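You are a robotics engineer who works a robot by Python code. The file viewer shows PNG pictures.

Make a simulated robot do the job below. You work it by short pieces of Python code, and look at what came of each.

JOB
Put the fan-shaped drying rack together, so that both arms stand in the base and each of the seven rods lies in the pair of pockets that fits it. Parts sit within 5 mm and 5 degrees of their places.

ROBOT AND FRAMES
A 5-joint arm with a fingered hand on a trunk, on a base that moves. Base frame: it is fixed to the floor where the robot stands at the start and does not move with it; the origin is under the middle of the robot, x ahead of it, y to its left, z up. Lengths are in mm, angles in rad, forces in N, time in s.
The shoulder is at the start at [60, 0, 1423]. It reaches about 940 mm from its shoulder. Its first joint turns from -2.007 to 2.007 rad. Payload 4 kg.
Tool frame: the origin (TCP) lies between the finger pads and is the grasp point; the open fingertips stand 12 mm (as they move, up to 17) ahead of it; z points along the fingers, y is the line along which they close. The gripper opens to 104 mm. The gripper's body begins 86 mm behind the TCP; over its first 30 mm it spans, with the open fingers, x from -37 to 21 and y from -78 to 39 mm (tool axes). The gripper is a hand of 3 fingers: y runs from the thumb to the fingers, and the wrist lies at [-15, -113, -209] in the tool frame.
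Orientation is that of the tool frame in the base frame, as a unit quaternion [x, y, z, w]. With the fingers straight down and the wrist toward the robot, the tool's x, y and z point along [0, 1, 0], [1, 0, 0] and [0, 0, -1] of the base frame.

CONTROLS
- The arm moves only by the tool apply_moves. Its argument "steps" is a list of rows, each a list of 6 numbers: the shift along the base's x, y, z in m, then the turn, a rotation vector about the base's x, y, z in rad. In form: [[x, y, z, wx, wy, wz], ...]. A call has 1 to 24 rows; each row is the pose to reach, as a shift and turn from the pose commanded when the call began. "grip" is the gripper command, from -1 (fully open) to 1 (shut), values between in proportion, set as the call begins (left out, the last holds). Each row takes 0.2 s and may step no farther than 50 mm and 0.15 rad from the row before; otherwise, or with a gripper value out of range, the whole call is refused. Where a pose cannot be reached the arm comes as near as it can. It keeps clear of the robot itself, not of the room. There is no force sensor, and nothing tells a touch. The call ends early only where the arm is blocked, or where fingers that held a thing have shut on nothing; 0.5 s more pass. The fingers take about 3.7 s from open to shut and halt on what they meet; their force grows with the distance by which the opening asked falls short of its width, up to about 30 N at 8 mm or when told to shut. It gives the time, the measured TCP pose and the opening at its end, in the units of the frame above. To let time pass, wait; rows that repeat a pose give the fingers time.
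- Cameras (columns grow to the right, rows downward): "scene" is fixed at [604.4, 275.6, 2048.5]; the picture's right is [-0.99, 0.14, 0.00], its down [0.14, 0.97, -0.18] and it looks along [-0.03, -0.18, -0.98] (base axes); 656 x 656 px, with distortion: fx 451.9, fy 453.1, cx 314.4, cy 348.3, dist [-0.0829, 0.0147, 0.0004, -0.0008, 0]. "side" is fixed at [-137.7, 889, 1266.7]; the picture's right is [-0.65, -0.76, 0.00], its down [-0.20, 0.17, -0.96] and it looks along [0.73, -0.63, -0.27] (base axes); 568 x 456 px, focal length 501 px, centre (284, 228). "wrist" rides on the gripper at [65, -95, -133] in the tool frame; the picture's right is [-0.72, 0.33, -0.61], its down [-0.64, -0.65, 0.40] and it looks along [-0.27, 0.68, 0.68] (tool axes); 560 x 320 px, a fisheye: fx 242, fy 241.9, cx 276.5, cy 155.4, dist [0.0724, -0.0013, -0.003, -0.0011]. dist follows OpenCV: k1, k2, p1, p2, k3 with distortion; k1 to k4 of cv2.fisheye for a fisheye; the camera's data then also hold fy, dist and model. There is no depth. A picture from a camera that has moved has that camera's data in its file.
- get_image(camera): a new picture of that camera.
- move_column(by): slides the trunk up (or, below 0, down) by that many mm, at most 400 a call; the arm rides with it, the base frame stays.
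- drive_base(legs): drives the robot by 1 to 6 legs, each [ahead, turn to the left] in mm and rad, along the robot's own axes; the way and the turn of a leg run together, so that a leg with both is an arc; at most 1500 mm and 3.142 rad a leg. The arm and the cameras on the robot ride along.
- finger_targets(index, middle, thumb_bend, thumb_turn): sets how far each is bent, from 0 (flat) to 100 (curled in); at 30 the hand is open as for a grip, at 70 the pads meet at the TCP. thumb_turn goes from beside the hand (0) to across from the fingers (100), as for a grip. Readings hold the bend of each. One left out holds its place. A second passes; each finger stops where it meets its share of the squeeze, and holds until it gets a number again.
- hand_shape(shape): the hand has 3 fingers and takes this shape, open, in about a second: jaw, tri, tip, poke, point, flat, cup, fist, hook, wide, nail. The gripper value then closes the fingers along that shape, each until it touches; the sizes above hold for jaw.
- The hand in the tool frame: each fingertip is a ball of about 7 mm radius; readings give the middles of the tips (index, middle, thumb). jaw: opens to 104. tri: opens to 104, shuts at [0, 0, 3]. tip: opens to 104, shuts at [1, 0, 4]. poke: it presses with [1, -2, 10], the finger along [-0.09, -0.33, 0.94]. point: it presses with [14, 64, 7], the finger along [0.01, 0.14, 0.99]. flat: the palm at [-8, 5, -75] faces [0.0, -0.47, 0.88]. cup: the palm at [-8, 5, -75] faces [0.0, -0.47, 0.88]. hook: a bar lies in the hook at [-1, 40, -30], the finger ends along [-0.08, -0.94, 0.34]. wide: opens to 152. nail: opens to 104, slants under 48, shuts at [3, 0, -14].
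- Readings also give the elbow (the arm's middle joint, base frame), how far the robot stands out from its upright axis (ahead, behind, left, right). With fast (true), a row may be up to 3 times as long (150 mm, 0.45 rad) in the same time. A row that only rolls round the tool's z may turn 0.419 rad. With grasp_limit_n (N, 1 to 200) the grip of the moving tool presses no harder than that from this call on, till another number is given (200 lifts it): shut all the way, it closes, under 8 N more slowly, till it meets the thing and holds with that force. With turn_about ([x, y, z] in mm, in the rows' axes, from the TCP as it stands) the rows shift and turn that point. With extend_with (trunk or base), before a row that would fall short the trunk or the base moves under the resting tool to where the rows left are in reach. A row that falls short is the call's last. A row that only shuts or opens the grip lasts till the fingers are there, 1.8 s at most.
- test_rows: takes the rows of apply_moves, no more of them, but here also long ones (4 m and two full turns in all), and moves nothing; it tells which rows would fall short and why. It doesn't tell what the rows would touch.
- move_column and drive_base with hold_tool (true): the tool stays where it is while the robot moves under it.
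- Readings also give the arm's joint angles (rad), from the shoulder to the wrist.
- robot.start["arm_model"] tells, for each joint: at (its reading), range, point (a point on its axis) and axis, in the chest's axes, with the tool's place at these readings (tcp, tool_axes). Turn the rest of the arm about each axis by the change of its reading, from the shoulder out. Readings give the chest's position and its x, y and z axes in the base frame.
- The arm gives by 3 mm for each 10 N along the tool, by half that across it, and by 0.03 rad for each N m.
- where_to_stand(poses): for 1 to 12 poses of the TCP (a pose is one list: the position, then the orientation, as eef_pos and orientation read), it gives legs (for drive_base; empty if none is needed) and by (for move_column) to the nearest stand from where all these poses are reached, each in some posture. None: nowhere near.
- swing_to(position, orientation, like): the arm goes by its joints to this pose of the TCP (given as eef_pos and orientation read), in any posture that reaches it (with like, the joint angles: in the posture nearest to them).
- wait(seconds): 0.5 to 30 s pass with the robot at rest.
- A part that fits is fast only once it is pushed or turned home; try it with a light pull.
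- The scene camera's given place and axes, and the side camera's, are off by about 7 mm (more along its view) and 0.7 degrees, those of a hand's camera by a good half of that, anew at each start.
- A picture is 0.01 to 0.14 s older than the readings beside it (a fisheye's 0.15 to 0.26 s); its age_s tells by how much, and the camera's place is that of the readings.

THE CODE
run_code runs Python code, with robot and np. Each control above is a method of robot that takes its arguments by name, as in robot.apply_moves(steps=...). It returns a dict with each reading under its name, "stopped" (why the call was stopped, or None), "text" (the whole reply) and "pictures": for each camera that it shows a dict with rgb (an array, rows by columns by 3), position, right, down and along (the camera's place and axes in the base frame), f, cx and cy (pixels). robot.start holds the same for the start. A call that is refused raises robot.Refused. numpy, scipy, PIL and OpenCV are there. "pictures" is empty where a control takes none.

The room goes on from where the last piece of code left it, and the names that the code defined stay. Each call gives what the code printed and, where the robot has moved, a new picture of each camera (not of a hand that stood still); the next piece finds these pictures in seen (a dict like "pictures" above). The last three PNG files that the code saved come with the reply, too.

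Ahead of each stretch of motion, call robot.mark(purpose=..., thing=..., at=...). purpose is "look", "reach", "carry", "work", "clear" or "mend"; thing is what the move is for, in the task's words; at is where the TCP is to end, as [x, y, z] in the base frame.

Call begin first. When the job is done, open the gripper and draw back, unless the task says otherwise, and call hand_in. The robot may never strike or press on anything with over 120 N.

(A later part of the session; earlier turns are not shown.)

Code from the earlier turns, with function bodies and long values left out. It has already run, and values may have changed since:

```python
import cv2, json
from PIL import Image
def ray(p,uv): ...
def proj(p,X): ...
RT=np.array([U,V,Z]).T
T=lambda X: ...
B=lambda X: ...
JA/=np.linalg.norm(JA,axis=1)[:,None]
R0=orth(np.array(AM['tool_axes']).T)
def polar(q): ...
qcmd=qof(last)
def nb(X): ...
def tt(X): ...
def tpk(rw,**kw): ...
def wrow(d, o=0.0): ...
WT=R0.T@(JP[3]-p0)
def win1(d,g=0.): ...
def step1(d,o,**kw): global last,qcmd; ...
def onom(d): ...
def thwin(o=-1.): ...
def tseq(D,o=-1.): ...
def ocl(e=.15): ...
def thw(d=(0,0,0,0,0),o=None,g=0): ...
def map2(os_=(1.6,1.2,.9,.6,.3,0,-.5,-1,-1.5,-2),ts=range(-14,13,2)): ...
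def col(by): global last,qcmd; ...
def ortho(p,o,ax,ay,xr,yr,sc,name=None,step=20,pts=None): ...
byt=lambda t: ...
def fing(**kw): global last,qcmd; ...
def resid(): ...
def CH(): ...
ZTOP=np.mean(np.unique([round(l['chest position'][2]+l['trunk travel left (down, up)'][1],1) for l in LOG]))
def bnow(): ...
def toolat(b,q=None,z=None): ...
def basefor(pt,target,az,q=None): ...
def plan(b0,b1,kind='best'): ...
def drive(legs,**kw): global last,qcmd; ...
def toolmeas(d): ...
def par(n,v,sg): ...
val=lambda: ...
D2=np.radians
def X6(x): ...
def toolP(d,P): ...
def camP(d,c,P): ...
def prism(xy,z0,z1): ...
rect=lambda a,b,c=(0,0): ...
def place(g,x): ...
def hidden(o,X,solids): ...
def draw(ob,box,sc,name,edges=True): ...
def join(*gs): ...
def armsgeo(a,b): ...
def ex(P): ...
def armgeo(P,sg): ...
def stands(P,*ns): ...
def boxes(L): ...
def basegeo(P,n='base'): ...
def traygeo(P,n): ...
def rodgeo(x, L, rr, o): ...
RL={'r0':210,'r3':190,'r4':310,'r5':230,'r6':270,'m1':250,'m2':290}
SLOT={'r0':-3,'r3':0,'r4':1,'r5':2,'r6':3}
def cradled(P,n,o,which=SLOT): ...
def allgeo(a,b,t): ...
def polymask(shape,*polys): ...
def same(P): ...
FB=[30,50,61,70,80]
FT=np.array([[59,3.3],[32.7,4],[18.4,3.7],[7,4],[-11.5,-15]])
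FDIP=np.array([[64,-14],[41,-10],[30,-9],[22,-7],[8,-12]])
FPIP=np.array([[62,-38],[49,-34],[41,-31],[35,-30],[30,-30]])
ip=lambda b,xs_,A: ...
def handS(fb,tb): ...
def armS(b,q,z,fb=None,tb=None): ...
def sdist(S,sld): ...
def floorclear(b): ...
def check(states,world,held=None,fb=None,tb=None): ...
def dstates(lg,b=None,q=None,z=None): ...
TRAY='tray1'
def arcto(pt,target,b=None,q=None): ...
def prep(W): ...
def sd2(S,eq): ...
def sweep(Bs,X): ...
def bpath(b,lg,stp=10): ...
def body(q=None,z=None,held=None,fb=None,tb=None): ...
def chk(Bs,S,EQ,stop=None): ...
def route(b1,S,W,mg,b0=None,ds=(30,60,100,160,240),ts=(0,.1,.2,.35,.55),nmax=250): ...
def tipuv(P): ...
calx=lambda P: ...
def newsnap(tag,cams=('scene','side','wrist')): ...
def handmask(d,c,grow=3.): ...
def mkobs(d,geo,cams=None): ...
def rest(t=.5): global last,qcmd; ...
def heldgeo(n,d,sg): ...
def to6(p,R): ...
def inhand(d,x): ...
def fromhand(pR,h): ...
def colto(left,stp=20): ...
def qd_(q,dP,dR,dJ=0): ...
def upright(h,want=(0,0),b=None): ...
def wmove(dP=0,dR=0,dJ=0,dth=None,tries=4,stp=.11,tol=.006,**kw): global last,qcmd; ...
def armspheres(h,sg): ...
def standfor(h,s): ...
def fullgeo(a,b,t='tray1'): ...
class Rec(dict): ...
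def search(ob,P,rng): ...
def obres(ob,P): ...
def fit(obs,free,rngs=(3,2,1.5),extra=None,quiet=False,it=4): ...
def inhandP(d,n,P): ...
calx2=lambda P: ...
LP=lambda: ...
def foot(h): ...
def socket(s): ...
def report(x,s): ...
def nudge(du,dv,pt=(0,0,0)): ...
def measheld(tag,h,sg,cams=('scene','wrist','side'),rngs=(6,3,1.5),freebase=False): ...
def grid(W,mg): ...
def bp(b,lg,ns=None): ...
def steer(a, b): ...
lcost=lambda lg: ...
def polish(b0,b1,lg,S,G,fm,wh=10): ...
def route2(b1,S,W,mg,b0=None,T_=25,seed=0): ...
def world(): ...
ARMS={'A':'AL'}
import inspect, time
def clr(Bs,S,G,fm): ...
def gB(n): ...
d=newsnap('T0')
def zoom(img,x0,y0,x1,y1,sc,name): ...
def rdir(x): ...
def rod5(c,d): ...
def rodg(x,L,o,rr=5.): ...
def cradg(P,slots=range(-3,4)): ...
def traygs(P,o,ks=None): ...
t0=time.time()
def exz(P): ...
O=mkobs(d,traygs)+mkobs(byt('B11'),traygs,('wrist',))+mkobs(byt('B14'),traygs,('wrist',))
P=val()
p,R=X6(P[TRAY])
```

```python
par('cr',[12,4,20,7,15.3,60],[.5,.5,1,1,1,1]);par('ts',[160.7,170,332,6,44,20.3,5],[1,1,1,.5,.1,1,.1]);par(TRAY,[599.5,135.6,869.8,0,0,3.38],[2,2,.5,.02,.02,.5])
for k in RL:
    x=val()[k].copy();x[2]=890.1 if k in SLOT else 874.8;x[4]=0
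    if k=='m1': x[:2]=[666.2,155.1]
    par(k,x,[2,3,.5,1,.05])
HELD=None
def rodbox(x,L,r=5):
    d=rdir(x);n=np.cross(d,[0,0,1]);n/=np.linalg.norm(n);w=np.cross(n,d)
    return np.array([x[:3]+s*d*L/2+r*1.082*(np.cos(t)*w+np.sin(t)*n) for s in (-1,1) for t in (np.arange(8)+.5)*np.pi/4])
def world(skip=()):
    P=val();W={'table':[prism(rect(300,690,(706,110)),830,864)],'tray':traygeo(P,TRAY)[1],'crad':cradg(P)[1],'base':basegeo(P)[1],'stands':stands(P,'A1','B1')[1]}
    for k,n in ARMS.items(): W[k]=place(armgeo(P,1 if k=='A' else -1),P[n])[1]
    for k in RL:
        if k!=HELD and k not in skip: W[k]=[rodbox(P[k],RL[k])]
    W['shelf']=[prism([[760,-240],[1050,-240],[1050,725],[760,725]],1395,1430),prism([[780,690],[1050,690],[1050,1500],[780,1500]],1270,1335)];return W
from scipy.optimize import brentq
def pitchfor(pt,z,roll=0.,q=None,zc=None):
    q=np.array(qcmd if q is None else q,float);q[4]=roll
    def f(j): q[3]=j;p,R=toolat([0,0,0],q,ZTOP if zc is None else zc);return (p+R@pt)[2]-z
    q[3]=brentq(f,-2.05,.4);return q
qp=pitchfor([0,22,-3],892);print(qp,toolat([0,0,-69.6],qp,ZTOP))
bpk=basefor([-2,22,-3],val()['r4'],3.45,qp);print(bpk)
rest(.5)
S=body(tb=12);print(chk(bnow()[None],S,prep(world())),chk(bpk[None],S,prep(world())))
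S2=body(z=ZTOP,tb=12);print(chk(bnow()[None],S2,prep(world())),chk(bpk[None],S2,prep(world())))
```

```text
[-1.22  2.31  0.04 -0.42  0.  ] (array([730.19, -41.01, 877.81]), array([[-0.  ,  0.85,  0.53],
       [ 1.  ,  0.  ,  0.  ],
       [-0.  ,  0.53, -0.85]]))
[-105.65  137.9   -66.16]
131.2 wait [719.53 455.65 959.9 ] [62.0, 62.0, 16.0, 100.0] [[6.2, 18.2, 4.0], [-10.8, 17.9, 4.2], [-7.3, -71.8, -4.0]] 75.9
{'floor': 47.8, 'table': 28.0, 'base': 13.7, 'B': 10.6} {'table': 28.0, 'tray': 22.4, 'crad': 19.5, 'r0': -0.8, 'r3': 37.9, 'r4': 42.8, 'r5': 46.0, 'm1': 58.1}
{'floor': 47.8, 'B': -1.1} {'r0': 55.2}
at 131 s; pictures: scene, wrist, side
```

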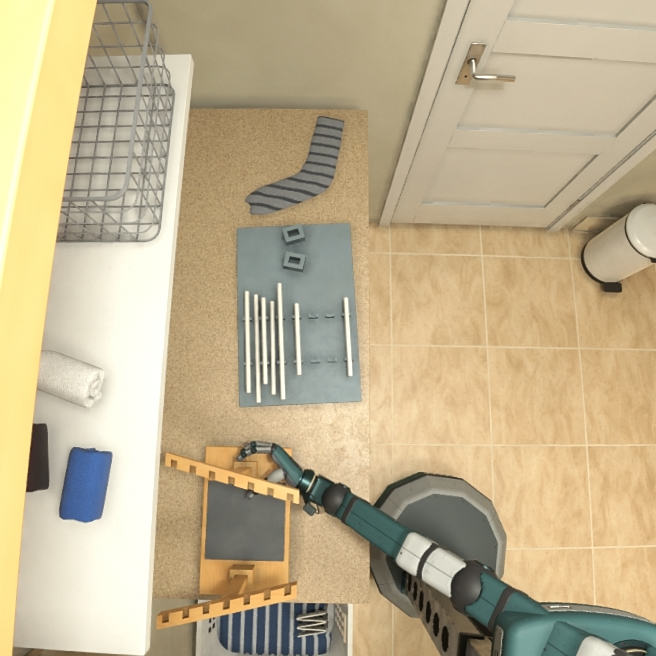

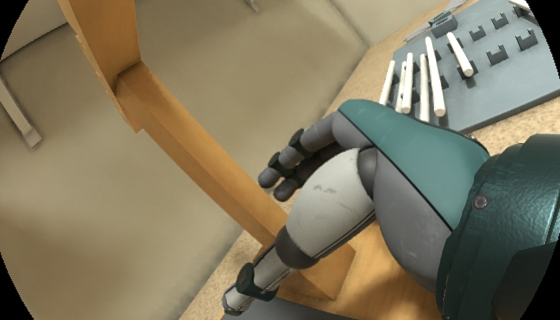

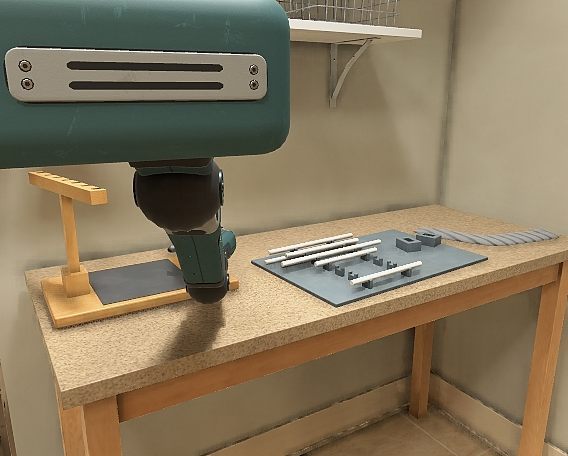

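```python
S=body(z=CH()[0][2]+38,tb=12);W=world();print(chk(bnow()[None],S,prep(W)))
lg=route2(bpk,S,W,{'*':15,'B':7,'base':10,'floor':15})
```

```text
{'floor': 47.8, 'base': 49.3, 'B': 10.6}
route 1126 [[360.2, -0.48], [372.81, 1.02]] {'floor': 43.7, 'tray': 59.2, 'crad': 42.6, 'base': 44.0, 'B': 7.3, 'r0': 37.2} 0
at 131 s; pictures: none, as the robot has not moved
```

```python
robot.mark(purpose='reach',thing='longest rod',at=[float(a) for a in B(val()['r4'][:3])])
colto(18,19)
S=body(tb=12);lg=route2(bpk,S,W,{'*':15,'B':9.,'base':10,'floor':15},T_=10)
c=chk(bp(bnow(),lg),S,prep(W))
if min(c.values())>8.5 and lcost(lg)<1400:
    drive(lg);colto(0,19)
```

```text
132.1 col 19.0 ok [] [-1.213, 2.311, 0.045, -0.819, 1.48] z 978.2 18.3 37.0
133.0 col 19.0 ok [] [-1.215, 2.313, 0.044, -0.819, 1.48] z 995.9 17.7 18.0
route 1116 [[64.83, -0.15], [364.1, -0.22], [298.83, 0.91]] {'floor': 41.7, 'tray': 58.7, 'crad': 41.3, 'base': 43.6, 'B': 9.5, 'r0': 36.6} 1
138.5 drive [[64.825, -0.152], [364.096, -0.219], [298.827, 0.914]] [] base [-104.08  140.96  -66.3 ] err [ 1.57  3.06 -0.13] tcp [650.64 163.78 997.  ] [-1.213, 2.316, 0.038, -0.815, 1.48]
139.4 col 18.0 ok [] [-1.215, 2.314, 0.04, -0.817, 1.48] z 1013.3 16.3 0.0
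at 139 s; pictures: scene, wrist, side
```

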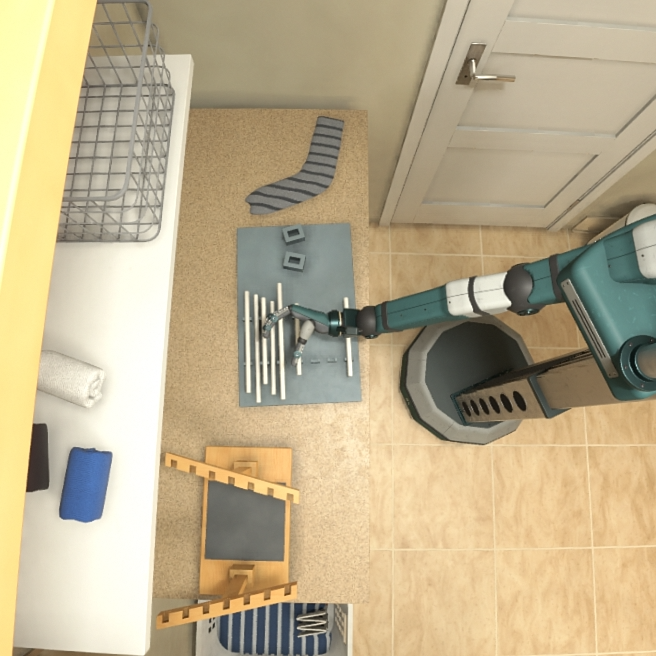

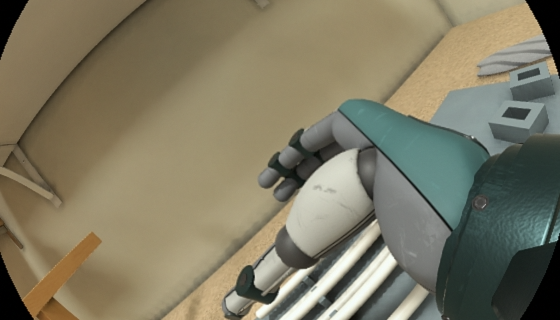

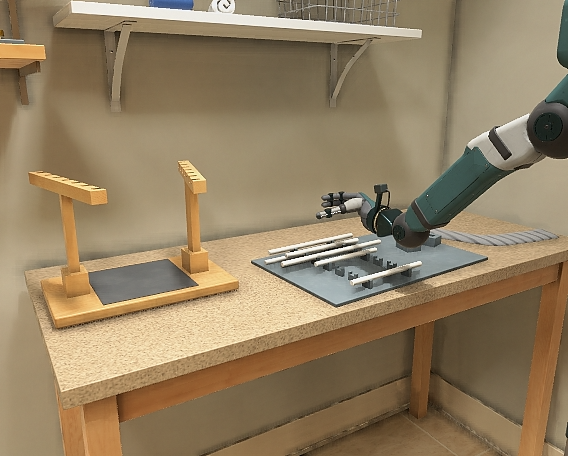

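```python
fing(index=42,middle=42,thumb_bend=82)
S=body(qd_(qcmd,0,-qcmd[4]),tb=70);print(chk(bnow()[None],S,prep(W)))
wmove(0,-qcmd[4],stp=.14)
print(last['bend'],last['fingertips'])
d=newsnap('F0');zoom(d['side']['rgb'],300,170,440,260,8,'d.png');zoom(d['wrist']['rgb'],200,80,420,280,4,'w.png')
```

```text
140.7 fing {'index': 42, 'middle': 42, 'thumb_bend': 82} None [42.0, 42.0, 82.0, 100.0] [[6.4, 43.6, 4.6], [-11.3, 44.2, 3.9], [6.3, 13.2, -6.1]] 17.7
{'crad': 54.7, 'r0': 51.2, 'r3': 59.2, 'r4': 55.5, 'r5': 59.0}
143.5 wmove 11 / 11 (-6, 4) ok [-1.215, 2.323, 0.024, -0.808, -0.002] tcp [654.51 144.56 967.3 ]
[42.0, 42.0, 83.0, 100.0] [[6.4, 43.6, 4.6], [-11.3, 44.2, 3.9], [6.4, 14.5, -8.2]]
at 144 s; pictures: scene, wrist, side, d.png, w.png
```

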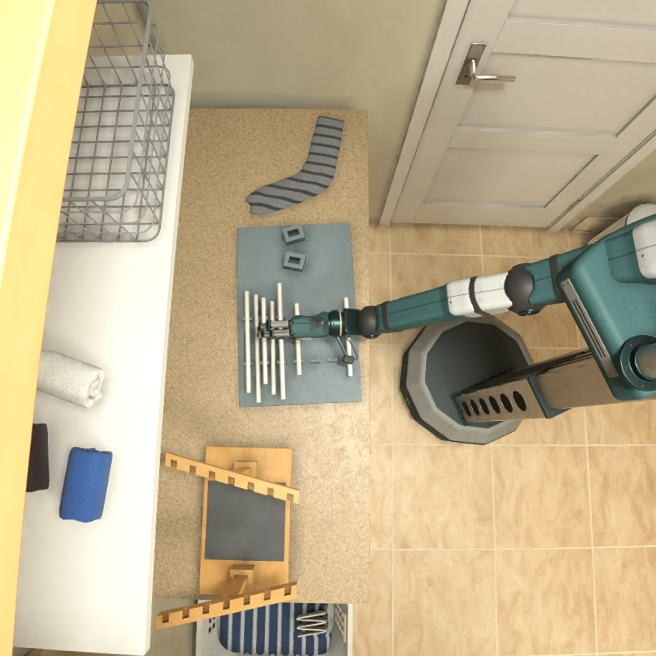

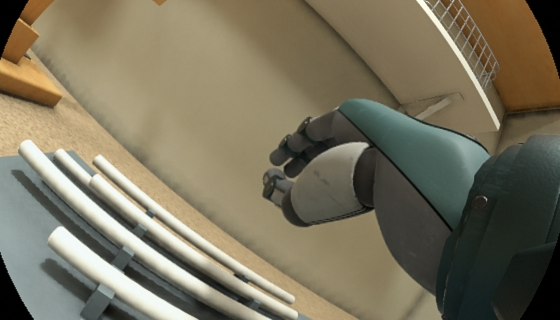

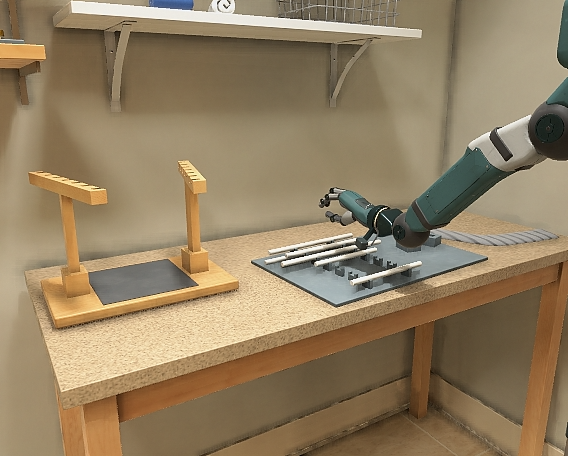

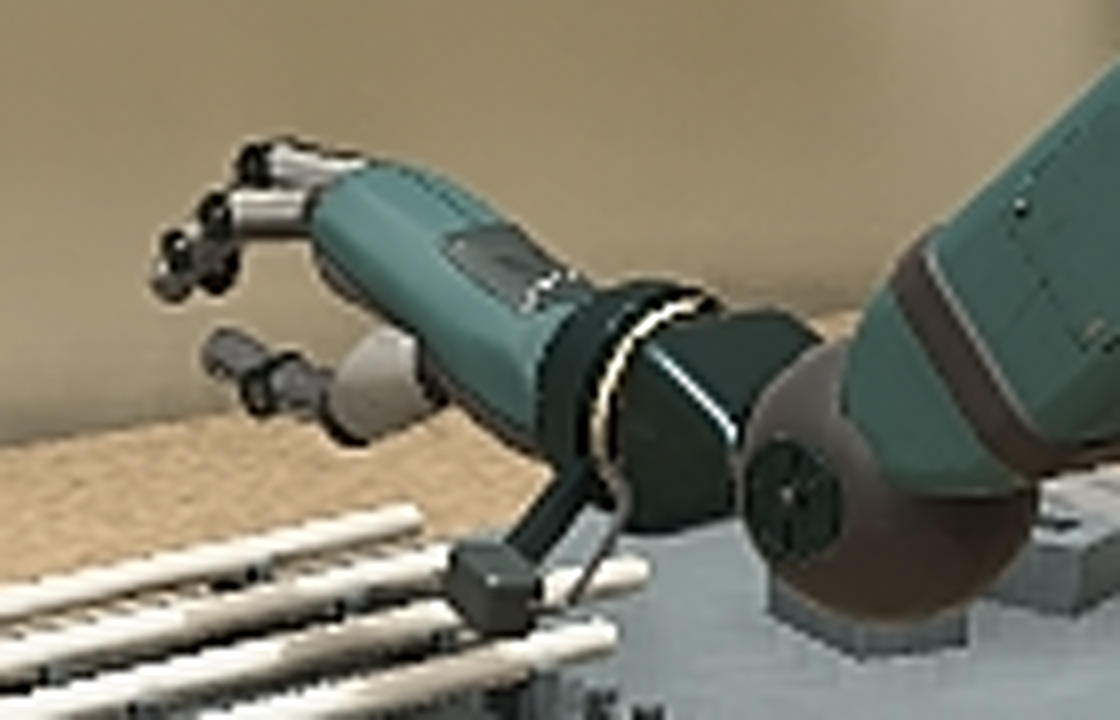

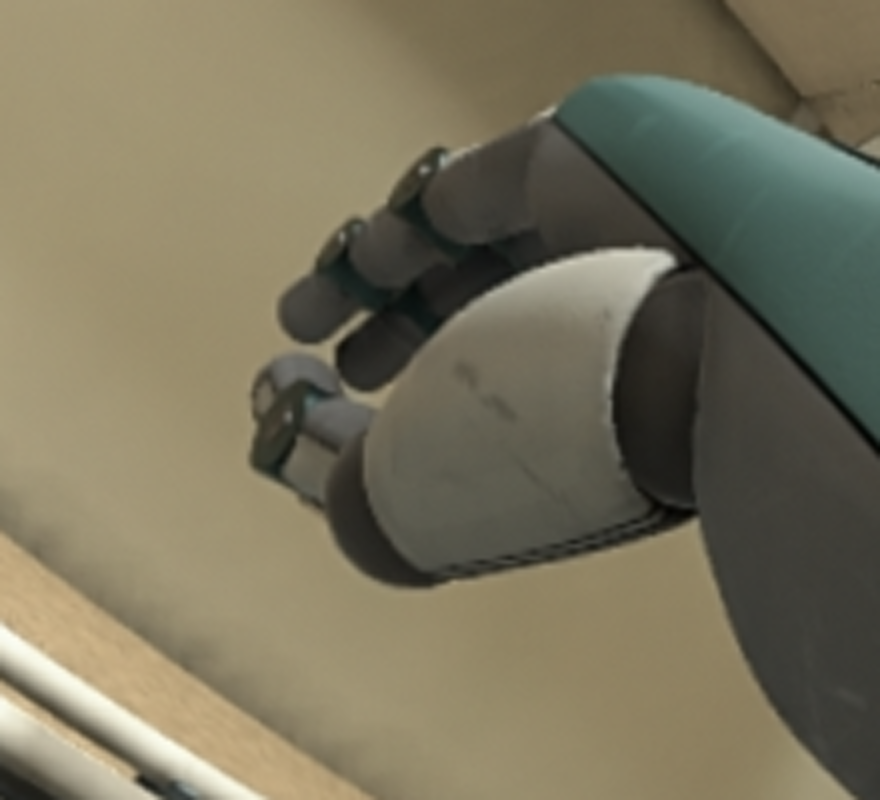

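```python
P=val();cw,cs=camP(d,'wrist',P),camP(d,'side',P);p,R=toolP(d,P)
def wray(px):
    r_=np.array(ray(cw,px)).reshape(3);return R.T@(T(cw['position'])-p),R.T@RT.T@r_
def onx(px,x): o,r_=wray(px);return o+r_*(x-o[0])/r_[0]
Z=lambda a,b:(200+(a+.5)/4-.5,80+(b+.5)/4-.5);Zs=lambda a,b:(300+(a+.5)/8-.5,170+(b+.5)/8-.5)
def tri2(pw,ps):
    o1,r1=wray(pw);r_=np.array(ray(cs,ps)).reshape(3);o2,r2=R.T@(T(cs['position'])-p),R.T@RT.T@r_
    t=np.linalg.lstsq(np.c_[r1,-r2],o2-o1,rcond=None)[0];return o1+t[0]*r1,np.linalg.norm(o1+t[0]*r1-o2-t[1]*r2)
for n,a,b in (('ttip',(297,398),(225,352)),('IPdisc',(277,428),(255,392)),('MCP',(405,508),(358,410)),('itip',(310,312),(172,282)),('DIPd',(338,245),(173,247)),('PIPd',(417,180),(212,212))):
    X,e=tri2(Z(*a),Zs(*b));print(n,X,round(e,1),np.linalg.norm(X-wray(Z(*a))[0]))
def circ(img,cam,p,R,H,box,sc,name):
    x0,y0,x1,y1=box;c=cv2.resize(np.ascontiguousarray(img[y0:y1,x0:x1]),None,fx=sc,fy=sc,interpolation=cv2.INTER_CUBIC);c=(255*(c/255.)**.7).astype(np.uint8);o=T(cam['position'])
    for h in H:
        X=p+R@np.array(h[:3],float);w=(X-o)/np.linalg.norm(X-o);a=np.cross(w,[0,0,1]);a/=np.linalg.norm(a);b=np.cross(w,a)
        for u,v in (proj(cam,B(np.array([X+h[3]*(np.cos(t)*a+np.sin(t)*b) for t in np.linspace(0,6.28,50)])))-[x0,y0]+.5)*sc-.5:
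            if 0<=u<c.shape[1]-1 and 0<=v<c.shape[0]-1: c[int(v):int(v)+2,int(u):int(u)+2]=(255,0,0)
    Image.fromarray(c).save(name)
H=[[*t,r_] for t,r_ in zip(last['fingertips'],(7,7,8))]+[[*tri2(Z(405,508),Zs(358,410))[0],10]]
circ(d['wrist']['rgb'],cw,p,R,H,(245,105,385,235),8,'w.png');circ(d['side']['rgb'],cs,p,R,H,(310,180,380,235),14,'d.png')
```

```text
ttip [ 5.06 14.51 -6.03] 0.6 176.79454348932083
IPdisc [ 11.91  -4.05 -19.14] 0.3 153.86836098934717
MCP [  4.74 -24.44 -49.43] 1.0 123.35613624677342
itip [ 6.53 42.44  3.35] 0.8 200.9590057529734
DIPd [ 13.22  48.35 -10.18] 0.1 194.41945749837438
PIPd [ 15.06  48.52 -34.83] 0.1 179.44747234995762
at 144 s; pictures: w.png, d.png
```

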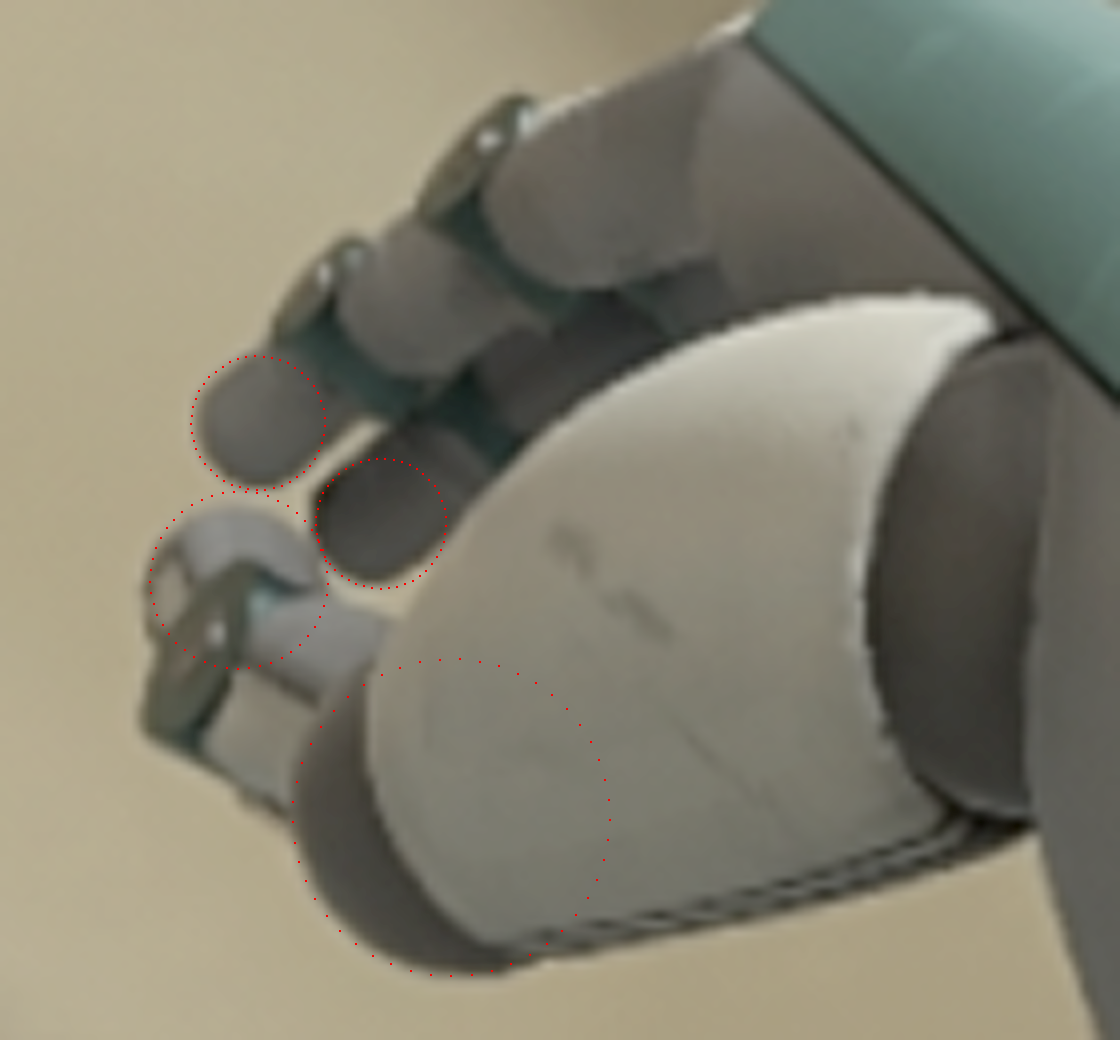

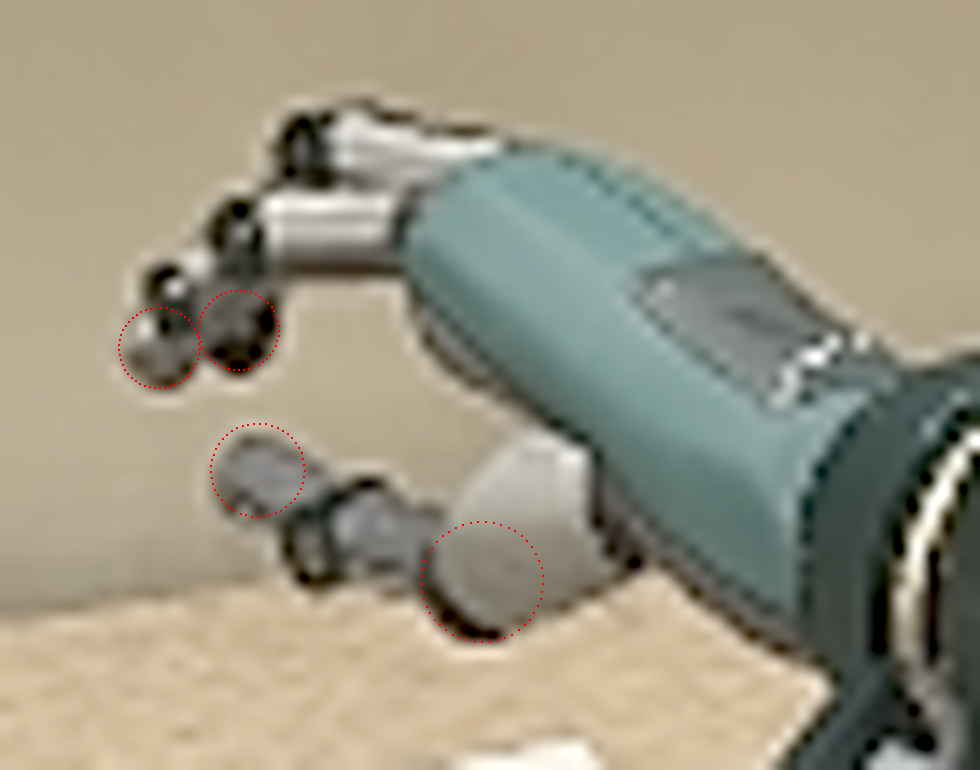

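```python
TB=[0.,20,30,51,60,70,83];TT=np.array([[-6.2,-73.8,-6.8],[-8,-70.3,-2.9],[-6,-60.5,1],[.3,-34.1,2.8],[0,-19.5,2.2],[0,-8,3],[5.8,13.8,-7]])
TM=np.array([[-6,-56,-58],[-5,-48,-54],[0,-48,-52],[0,-43,-50],[0,-39,-48],[0,-34,-47],[4.7,-24.4,-49.4]]);TI=TT+.4*(TM-TT);TI[5]=[0,-21,-15];TI[6]=[4,-4.5,-19.5];TI[4]=[0,-29,-17]
def handS(fb,tb):
    S=[]
    for x in (6,-11):
        c=[[x,*a] for a in (ip(fb,FB,FT),ip(fb,FB,FDIP),ip(fb,FB,FPIP),[32,-75])];c[2][0]=c[3][0]=x*1.4
        S+=[[*a,r] for a,r in zip(np.linspace(c[0],c[1],4),(6.8,7,7.5,8))]+[[*a,9] for a in np.linspace(c[1],c[2],4)]+[[*a,10] for a in np.linspace(c[2],c[3],6)]
    t,i,m=ip(tb,TB,TT),ip(tb,TB,TI),ip(tb,TB,TM);S+=[[*a,7.4] for a in np.linspace(t,i,5)]+[[*a,8] for a in np.linspace(i,m,8)]+[[*m,10.5]]+[[*a,17] for a in np.linspace(m+[0,5,-14],[0,-22,-92],4)]
    for x in (-12,8): S+=[[*a,16] for a in np.linspace([x,25,-80],[x,-50,-118],6)]
    ax=R0.T@JA[4];S+=[[*(WT+ax*a),rr] for a,rr in ((0,42),(30,46),(50,46),(85,37))]+[[65,-95,-133,20],[45,-82,-142,16]]
    return np.array(S,float)
def rackg(P): return join(basegeo(P),place(armgeo(P,1),P['AL']),place(armgeo(P,-1),P['BR']))
hR=None
def rodfrom(pR,h): p,R=pR;return rod5(p+R@h[0],R@h[1])
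def rodin(pR,x): p,R=pR;return R.T@(x[:3]-p),R.T@rdir(x)
def rframe(x): d=rdir(x);n=np.cross(d,[0,0,1]);n/=np.linalg.norm(n);return np.array([n,d,np.cross(n,d)])
DONE=[]
def look(tag,free=(),where='tray',rngs=(3,1.5,1.2),sg=(2,3,.3,1,.05),extra=()):
    global hR
    d=newsnap(tag);free=list(free)
    for k in free: par(k,val()[k],sg)
    if HELD: par(HELD,rodfrom(toolP(d,val()),hR),[2,3,2,2,2]);free.append(HELD)
    ks=[k for k in RL if k==HELD or (k in DONE)==(where!='tray')]
    geo=(lambda P,o:traygs(P,o,ks)) if where=='tray' else (lambda P,o:join(rackg(P),*[rodg(P[k],RL[k],o) for k in ks]))
    O=[o for o in mkobs(d,geo) if o['cam']!='side' or o['mask'].mean()<.8]
    fit(O,free+['t_'+tag]+list(extra),rngs,quiet=True);P=val();d['O']=O
    print(tag,'t',P['t_'+tag],'res',[round(float(np.median(abs(obres(o,P)))),2) for o in O if len(o['m'][0])],{k:P[k].round(2).tolist() for k in free+list(extra)})
    if HELD: hR=rodin(toolP(d,P),P[HELD]);print(' in hand',hR[0],np.degrees(hR[1][1:]))
    return d
def tipsrel(k,pR=None,tips=None):
    p,R=toolat(bnow()) if pR is None else pR;x=val()[k];return (p+np.array(last['fingertips'] if tips is None else tips)@R.T-x[:3])@rframe(x).T
def pickplan(k,g=14.3,h=3.,y=0.,tb=83):
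    x=val()[k];t=ip(tb,TB,TT);q=pitchfor(t,x[2]+h);return q,t,x[:3]+rframe(x).T@[-g,y,h]
d=look('T1',list(RL),extra=[TRAY])
draw(d['O'][1],(0,120,330,320),3,'w.png')
qp,t,tg=pickplan('r3');print(qp,basefor(t,tg,3.35,qp),bnow(),arcto(t,tg,q=qp))
```

```text
T1 t [-1.49 -0.18  0.23 -0.11  0.09 -0.03] res [0.12, 0.16, 0.21] {'r0': [467.67, 127.91, 890.05, 3.39, 0.0], 'r3': [599.03, 135.39, 889.96, 3.18, 0.0], 'r4': [642.69, 139.49, 890.01, 3.35, 0.02], 'r5': [686.7, 140.44, 890.23, 3.23, 0.01], 'r6': [730.58, 143.11, 890.19, 3.38, 0.03], 'm1': [665.36, 155.6, 874.22, 2.84, -0.02], 'm2': [706.6, 157.78, 874.5, 3.58, 0.01], 'tray1': [599.6, 135.49, 867.2, -0.0, -0.02, 3.39]}
Traceback (most recent call last):
  File "code122", line 21, in pitchfor
    q[3]=brentq(f,-2.05,.4);return q
         ~~~~~~^^^^^^^^^^^^
  File "code122", line 20, in f
    def f(j): q[3]=j;p,R=toolat([0,0,0],q,ZTOP if zc is None else zc);return (p+R@pt)[2]-z
                         ~~~~~~^^^^^^^^^^^^^^^^^^^^^^^^^^^^^^^^^^^^^^
  File "code74", line 12, in toolat
    p,R=fk(qcmd if q is None else q,mkch(*b,CH()[0][2] if z is None else z));return T(p),RT.T@R
                                    ~~~~^^^^^^^^^^^^^^^^^^^^^^^^^^^^^^^^^^^
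  File "code7", line 7, in mkch
    def mkch(u,v,h,z): return B([u,v,z]),Rv(Z*(np.radians(h)+TH))
                                            ~^^~~~~~~~~~~~~~~~~~
TypeError: unsupported operand type(s) for *: 'function' and 'float'
at 144 s; pictures: w.png
```

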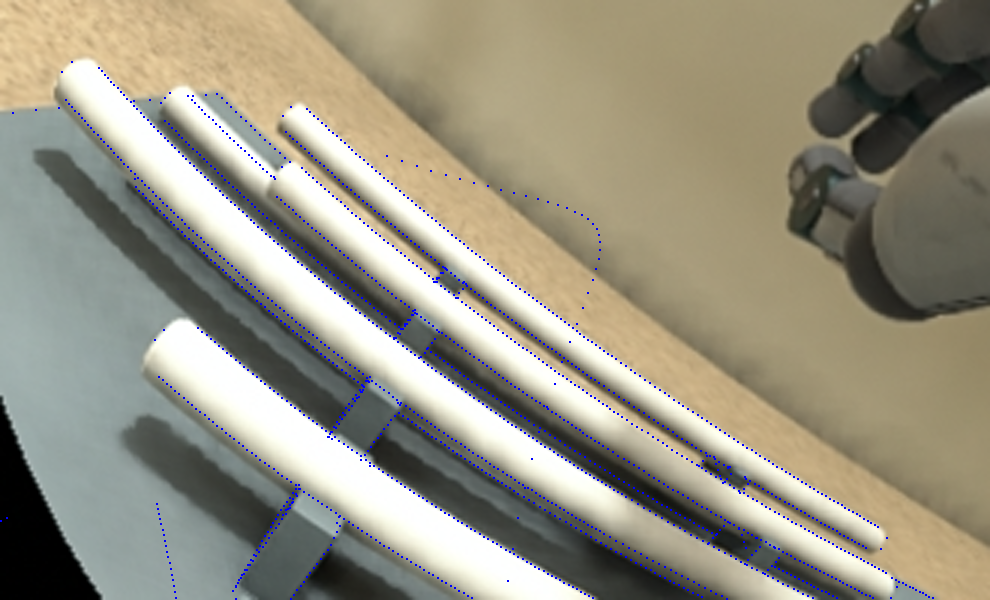

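```python
Z=np.array([0,0,1.])
import builtins,dis
def gl(c):
    s={i.argval for i in dis.get_instructions(c) if i.opname=='LOAD_GLOBAL'}
    for k in c.co_consts:
        if hasattr(k,'co_code'): s|=gl(k)
    return s
U={}
for n_,f_ in list(globals().items()):
    if inspect.isfunction(f_) and f_.__code__.co_filename.startswith('code'):
        for g_ in gl(f_.__code__):
            if not hasattr(builtins,g_) and not callable(globals().get(g_)) and not inspect.ismodule(globals().get(g_)): U.setdefault(g_,[]).append(n_)
print({k:v[:3] for k,v in U.items()})
im=(255*(d['wrist']['rgb']/255.)**.9).astype(np.uint8);zoom(im,10,135,170,320,6,'w.png');draw(d['O'][1],(10,135,170,320),6,'w2.png')
```

```text
{'robot': ['avg', 'tst', 'firstbad'], 'S0': ['res'], 'groups': ['res'], 'C': ['res'], 'D0': ['res'], 'names': ['res'], 'RT': ['T', 'B', 'ik'], 'R0': ['fkc', 'handS'], 'JP': ['fkc'], 'p0': ['fkc'], 'JA': ['fkc', 'handS'], 'q0': ['fkc'], 'JI': ['qof'], 'JR': ['ik', 'solve'], 'Z': ['Rside', 'Rdown', 'mkch'], 'V': ['Rdown'], 'U': ['Rdown'], 'TH': ['mkch', 'basepose', 'bnow'], 'LOG': ['note', 'CH', 'jog'], 'last': ['snap', 'CH', 'col'], 'PICS': ['snap', 'byt'], 'ZTOP': ['CH', 'pitchfor'], 'BOX': ['clear'], 'HAND': ['clear'], 'qc': ['tst'], 'ch': ['tst', 'jog'], 'MAP': ['cell'], 'qcmd': ['jog', 'mv', 'drive'], 'J3S': ['fkp'], 'x0': ['mk', 'cross'], 'WT': ['wrow', 'handS'], 'STEPS': ['step1'], 'DMIN': ['ocl'], 'FD': ['fing'], 'MP': ['toolmeas', 'camP', 'f_'], 'MR': ['toolmeas', 'camP', 'f_'], 'PR': ['par', 'val', 'fit'], 'PE': ['armgeo', 'boxes', 'basegeo'], 'CI': ['obres'], 'd1': ['ex'], 'WC': ['ex'], 'SLOT': ['cradled', 'exz'], 'RL': ['cradled', 'world', 'traygs'], 'FB': ['handS'], 'FDIP': ['handS'], 'TT': ['handS', 'pickplan'], 'TB': ['handS', 'pickplan'], 'TM': ['handS'], 'TI':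 ['handS'], 'FPIP': ['handS'], 'FT': ['handS'], 'HELD': ['world', 'look'], 'TRAY': ['world', '_world', 'cradg'], 'ARMS': ['world', 'measheld', '_world'], 'FOOT': ['chk', 'clr'], 'COLM': ['chk', 'clr'], 'TIPO': ['tipuv'], 'TIPUV': ['calx'], 'MT': ['inhand', 'fromhand', 'armspheres'], 'BASE': ['socket', 'measheld', 'report'], 'dL': ['calx2'], 'G0': ['grid', 'clr'], 'GS': ['grid', 'clr'], 'GN': ['grid'], 'INTRAY': ['_world'], 'cw': ['wray'], 'p': ['wray', 'tri2'], 'R': ['wray', 'tri2'], 'cs': ['tri2'], 'DONE': ['look'], 'hR': ['look']}
at 144 s; pictures: w.png, w2.png
```

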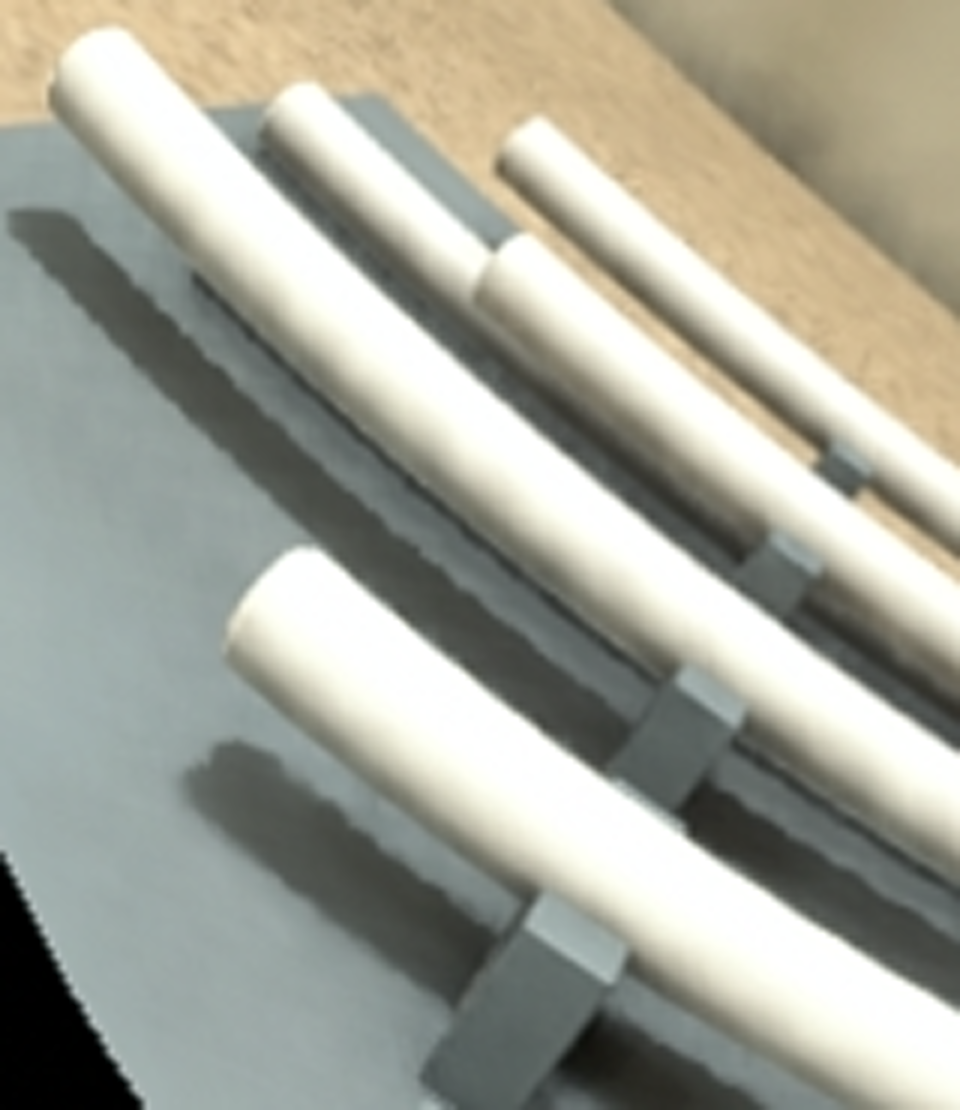

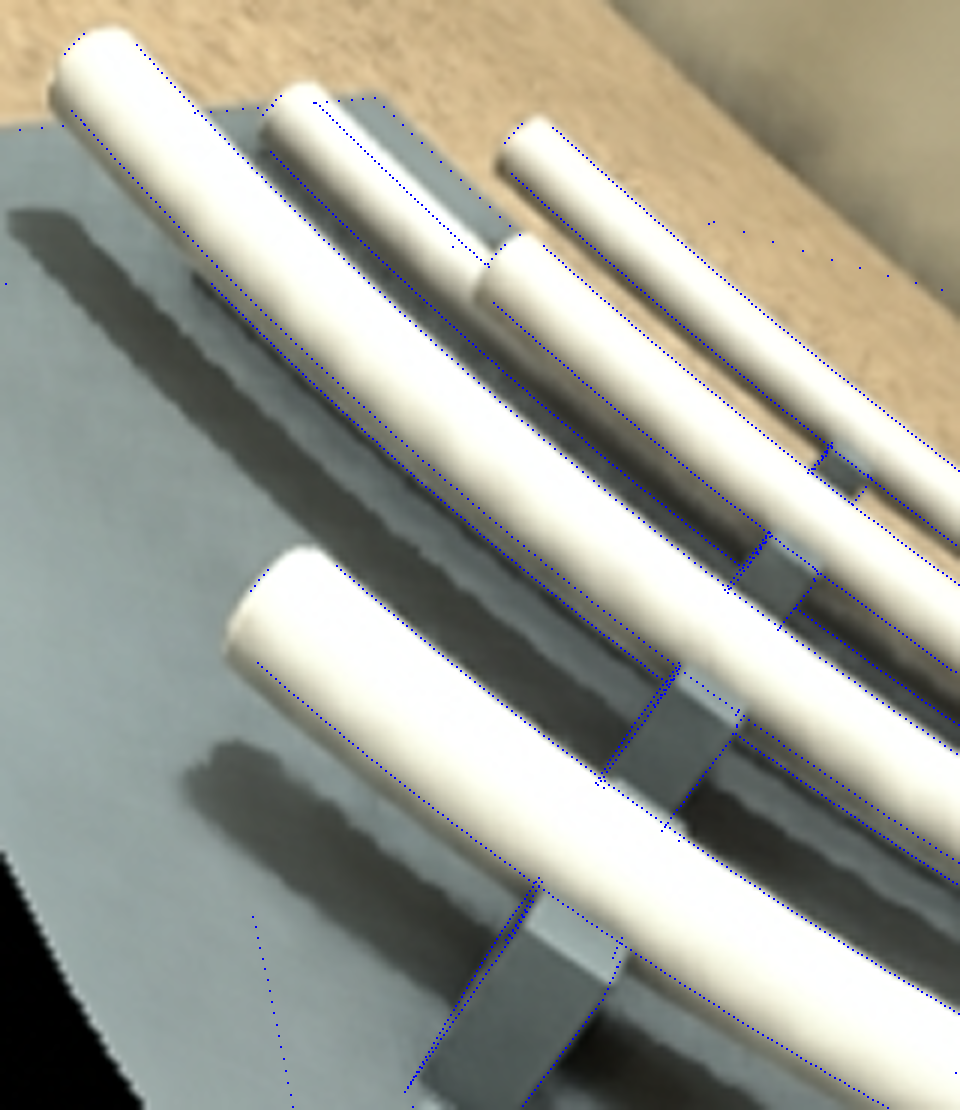

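```python
par('rr',[6.],[1.])
par('cr',[12,4,20,7.5,13,60],[1,.5,2,1,2,1]);par(TRAY,[599.6,135.5,870,0,0,3.38],[2,2,2,.02,.02,.5])
for k in RL:
    x=val()[k].copy();x[2]=889 if k in SLOT else 876;par(k,x,[2,3,2,1,.05])
def traygs(P,o,ks=None): return join(traygeo(P,TRAY),cradg(P),*[rodg(P[k],RL[k],o,P['rr'][0]) for k in (RL if ks is None else ks)])
def exz(P): return np.array([(P[k][2]-P[TRAY][2]-P['rr'][0]-(P['cr'][4] if k in SLOT else 0))/.1 for k in RL])
def cradg(P,slots=range(-3,4)):
    a,t,H,na,nh,off=P['cr'];E=[];S=[]
    for k in slots:
        for s in (-1,1):
            x,y=k*P['ts'][4],s*off;pl=[(-a,0),(-a,H),(-na,H),(-na,nh),(na,nh),(na,H),(a,H),(a,0),(-a,0)]
            for yy in (y-t,y+t): E+=[[[x+p[0],yy,p[1]],[x+q[0],yy,q[1]]] for p,q in zip(pl[:-1],pl[1:])]
            E+=[[[x+p[0],y-t,p[1]],[x+p[0],y+t,p[1]]] for p in (pl[0],pl[1],pl[2],pl[5],pl[6])]
            S+=[prism(rect(a,t,(x,y)),0,nh)]+[prism(rect((a-na)/2,t,(x+e*(a+na)/2,y)),0,H) for e in (-1,1)]
    return place((np.array(E),S),P[TRAY])
O=mkobs(d,traygs,('scene','wrist'))+mkobs(byt('T0'),traygs,('wrist',))
fit(O,list(RL)+['rr','cr','t_T0','t_T1',TRAY],(2,1.5,1.2),extra=exz)
draw(O[1],(10,135,170,320),6,'w2.png');draw(O[2],(370,20,560,140),6,'w.png')
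```

```text
r0 [467.62 126.79 888.5    3.04   0.  ] +- [0.43 0.54 0.39 0.33 0.05]
r3 [598.77 134.8  888.54   3.24   0.02] +- [0.18 0.2  0.38 0.14 0.05]
r4 [642.58 138.5  888.46   3.32   0.03] +- [0.15 0.27 0.38 0.08 0.04]
r5 [687.44 139.26 888.5    3.3    0.03] +- [0.19 0.32 0.38 0.13 0.04]
r6 [731.29 142.83 888.51   3.48   0.04] +- [0.19 0.25 0.38 0.12 0.04]
m1 [666.1  154.95 874.45   2.94  -0.02] +- [0.19 0.47 0.38 0.12 0.05]
m2 [707.43 157.44 874.56   3.37   0.  ] +- [0.19 0.29 0.38 0.12 0.04]
rr [5.84] +- [0.02]
cr [12.44  3.78 20.24  5.19 14.05 59.78] +- [0.08 0.04 0.12 0.15 0.11 0.11]
t_T0 [-0.44  0.64 -0.13  0.1   0.08 -0.01] +- [0.29 0.36 0.42 0.04 0.05 0.05]
t_T1 [-0.9  -0.34 -0.63 -0.13 -0.07 -0.01] +- [0.24 0.17 0.38 0.04 0.05 0.05]
tray1 [599.58 135.58 868.61  -0.     0.01   3.45] +- [0.14 0.16 0.38 0.02 0.02 0.05]
[('T1', 'scene', 508, 0.29), ('T1', 'wrist', 547, 0.16), ('T0', 'wrist', 462, 0.22)]
at 144 s; pictures: w2.png, w.png
```

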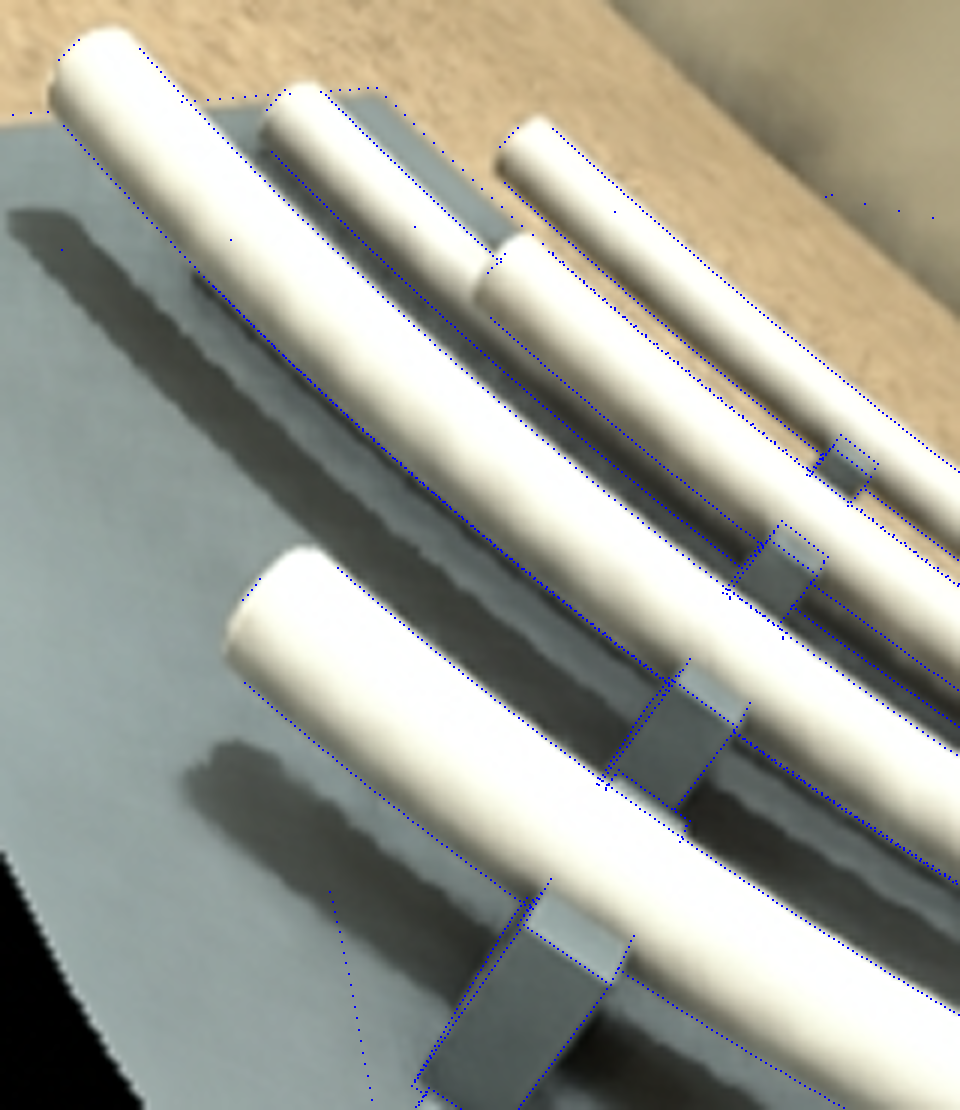

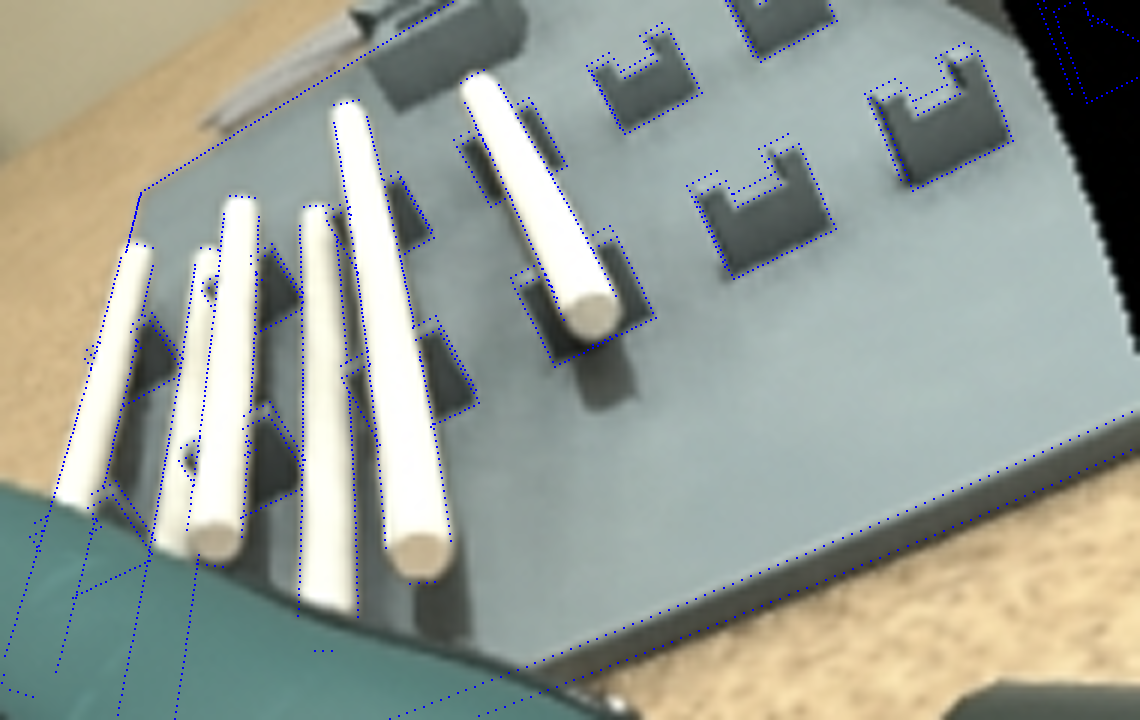

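```python
def rodg(x,L,o,rr=5.9):
    cam='scene' if o[2]>1800 else 'side' if o[0]<0 else 'wrist';F={'scene':452,'side':501,'wrist':242}[cam];ra=5. if cam=='scene' else rr
    c=np.array(x[:3]);d=rdir(x);w=o-c;w=w-d*(w@d);D=np.linalg.norm(w);w/=D;n=np.cross(d,w);k=ra/D;E=[]
    for s in (-1,1):
        if cam=='side' and s*n[2]<0: continue
        f=c+ra*(k*w+s*np.sqrt(1-k*k)*n);ts=np.linspace(-1,1,5)*(L/2-3);E+=[[f+d*a,f+d*b] for a,b in zip(ts[:-1],ts[1:])]
    for s in (-1,1):
        e=c+s*d*L/2;e=e-np.tanh(s*(o-e)@d/5)*(rr-.4)*w;h=1.9*np.linalg.norm(o-e)/F;E+=[[e-h*n,e+h*n]]*5
    return np.array(E),[np.array([c+s*d*(L/2-.8)+(.9*ra if cam!='wrist' else rr*.97)*(np.cos(t)*w+np.sin(t)*n) for s in (-1,1) for t in np.arange(8)*np.pi/4])]
rodbox.__defaults__=(6,)
par('rr',[5.9],[.1]);par('cr',[12.2,3.9,20,7,14,59.8],[1,.5,2,1,2,1]);par(TRAY,[599.6,135.5,868.4,0,0,3.42],[2,2,.3,.02,.02,.5])
ZC,ZF=888.4,874.4
for k in RL:
    x=val()[k].copy();x[2]=ZC if k in SLOT else ZF;x[4]=0;par(k,x,[2,3,.3,1,.05])
def two(b1,b0=None):
    # cheapest pair of arcs
    b0=bnow() if b0 is None else b0;out=[]
    for t1 in np.linspace(-.9,.9,181):
        t2=D2(b1[2]-b0[2])-t1;h=D2(b0[2]);A=np.array([[np.cos(h+t1/2),np.cos(h+t1+t2/2)],[np.sin(h+t1/2),np.sin(h+t1+t2/2)]])
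        if abs(np.linalg.det(A))<1e-6: continue
        c=np.linalg.solve(A,np.array(b1[:2])-b0[:2]);out.append([[c[0]/np.sinc(t1/2/np.pi),t1],[c[1]/np.sinc(t2/2/np.pi),t2]])
    return sorted(out,key=lcost)
def three(b1,b0=None):
    b0=bnow() if b0 is None else b0;out=[];h=D2(b0[2]);dh=D2(b1[2]-b0[2])
    for t1 in np.linspace(-.9,.9,46):
        for t3 in np.linspace(-.9,.9,46):
            ts=np.array([t1,dh-t1-t3,t3]);m=h+np.cumsum(ts)-ts/2;A=np.array([np.cos(m),np.sin(m)])*np.sinc(ts/2/np.pi);w=np.ones(3)
            for i in range(3): c=w*(A.T@np.linalg.solve((A*w)@A.T+1e-9*np.eye(2),np.array(b1[:2])-b0[:2]));w=np.hypot(c,500*ts)+1
            if abs(A@c-(np.array(b1[:2])-b0[:2])).max()<.05 and abs(ts).max()<1.3: out.append(np.c_[c,ts].tolist())
    return sorted(out,key=lcost)
def route3(b1,S,W,mg,b0=None,T_=20,G=None):
    b0=bnow() if b0 is None else np.array(b0,float);G=grid(W,mg) if G is None else G;fm=mg.get('floor',15);t0=time.time()
    e=clr(np.array([b0,b1]),S,G,fm)
    if e.min()<0: print('ends too tight',e,chk(b0[None],S,prep(W)),chk(np.array(b1)[None],S,prep(W)));return None
    c=sorted(two(b1,b0)+three(b1,b0),key=lcost)
    for lg in c:
        if lcost(lg)>lcost(c[0])*1.35+100: break
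        Bs=bp(b0,lg)
        if clr(Bs[::6],S,G,fm).min()>=0 and clr(Bs,S,G,fm).min()>=0: print('route',round(lcost(lg)),np.round(lg,2).tolist(),chk(Bs,S,prep(W)),round(time.time()-t0));return lg
    return route2(b1,S,W,mg,b0,T_)
def go(b1,mg,S=None,W=None,maxc=2500):
    S=body(held=rodsph() if HELD else None) if S is None else S;W=world() if W is None else W
    lg=route3(b1,S,W,mg);assert lg is not None and lcost(lg)<maxc;return drive(lg)
def rodsph(h=None,L=None):
    h=hR if h is None else h;L=RL[HELD] if L is None else L;return np.c_[h[0]+np.linspace(-L/2+4,L/2-4,int(L/8))[:,None]*h[1],np.full(int(L/8),6.5)]
def pto(q,**kw): return wmove(polar(q)[3]-polar(qcmd)[3],q[4]-qcmd[4],**kw)
def mark(purpose,thing,x): robot.mark(purpose=purpose,thing=thing,at=[float(a) for a in B(np.array(x[:3],float))])
qp,t,tg=pickplan('r3',g=14,h=5);b1=basefor(t,tg,3.3,qp);print(qp,b1,bnow())
lg=route3(b1,body(),world(),{'*':15})
```

```text
[-1.22  2.32  0.02 -0.42  0.  ] [-154.59  126.83  -66.31] [-104.69  140.36  -66.3 ]
route 792 [[104.94, 0.42], [-232.2, -0.0], [105.55, -0.42]] {'crad': 56.0, 'B': 56.9, 'r0': 51.9} 0
at 144 s; pictures: none, as the robot has not moved
```

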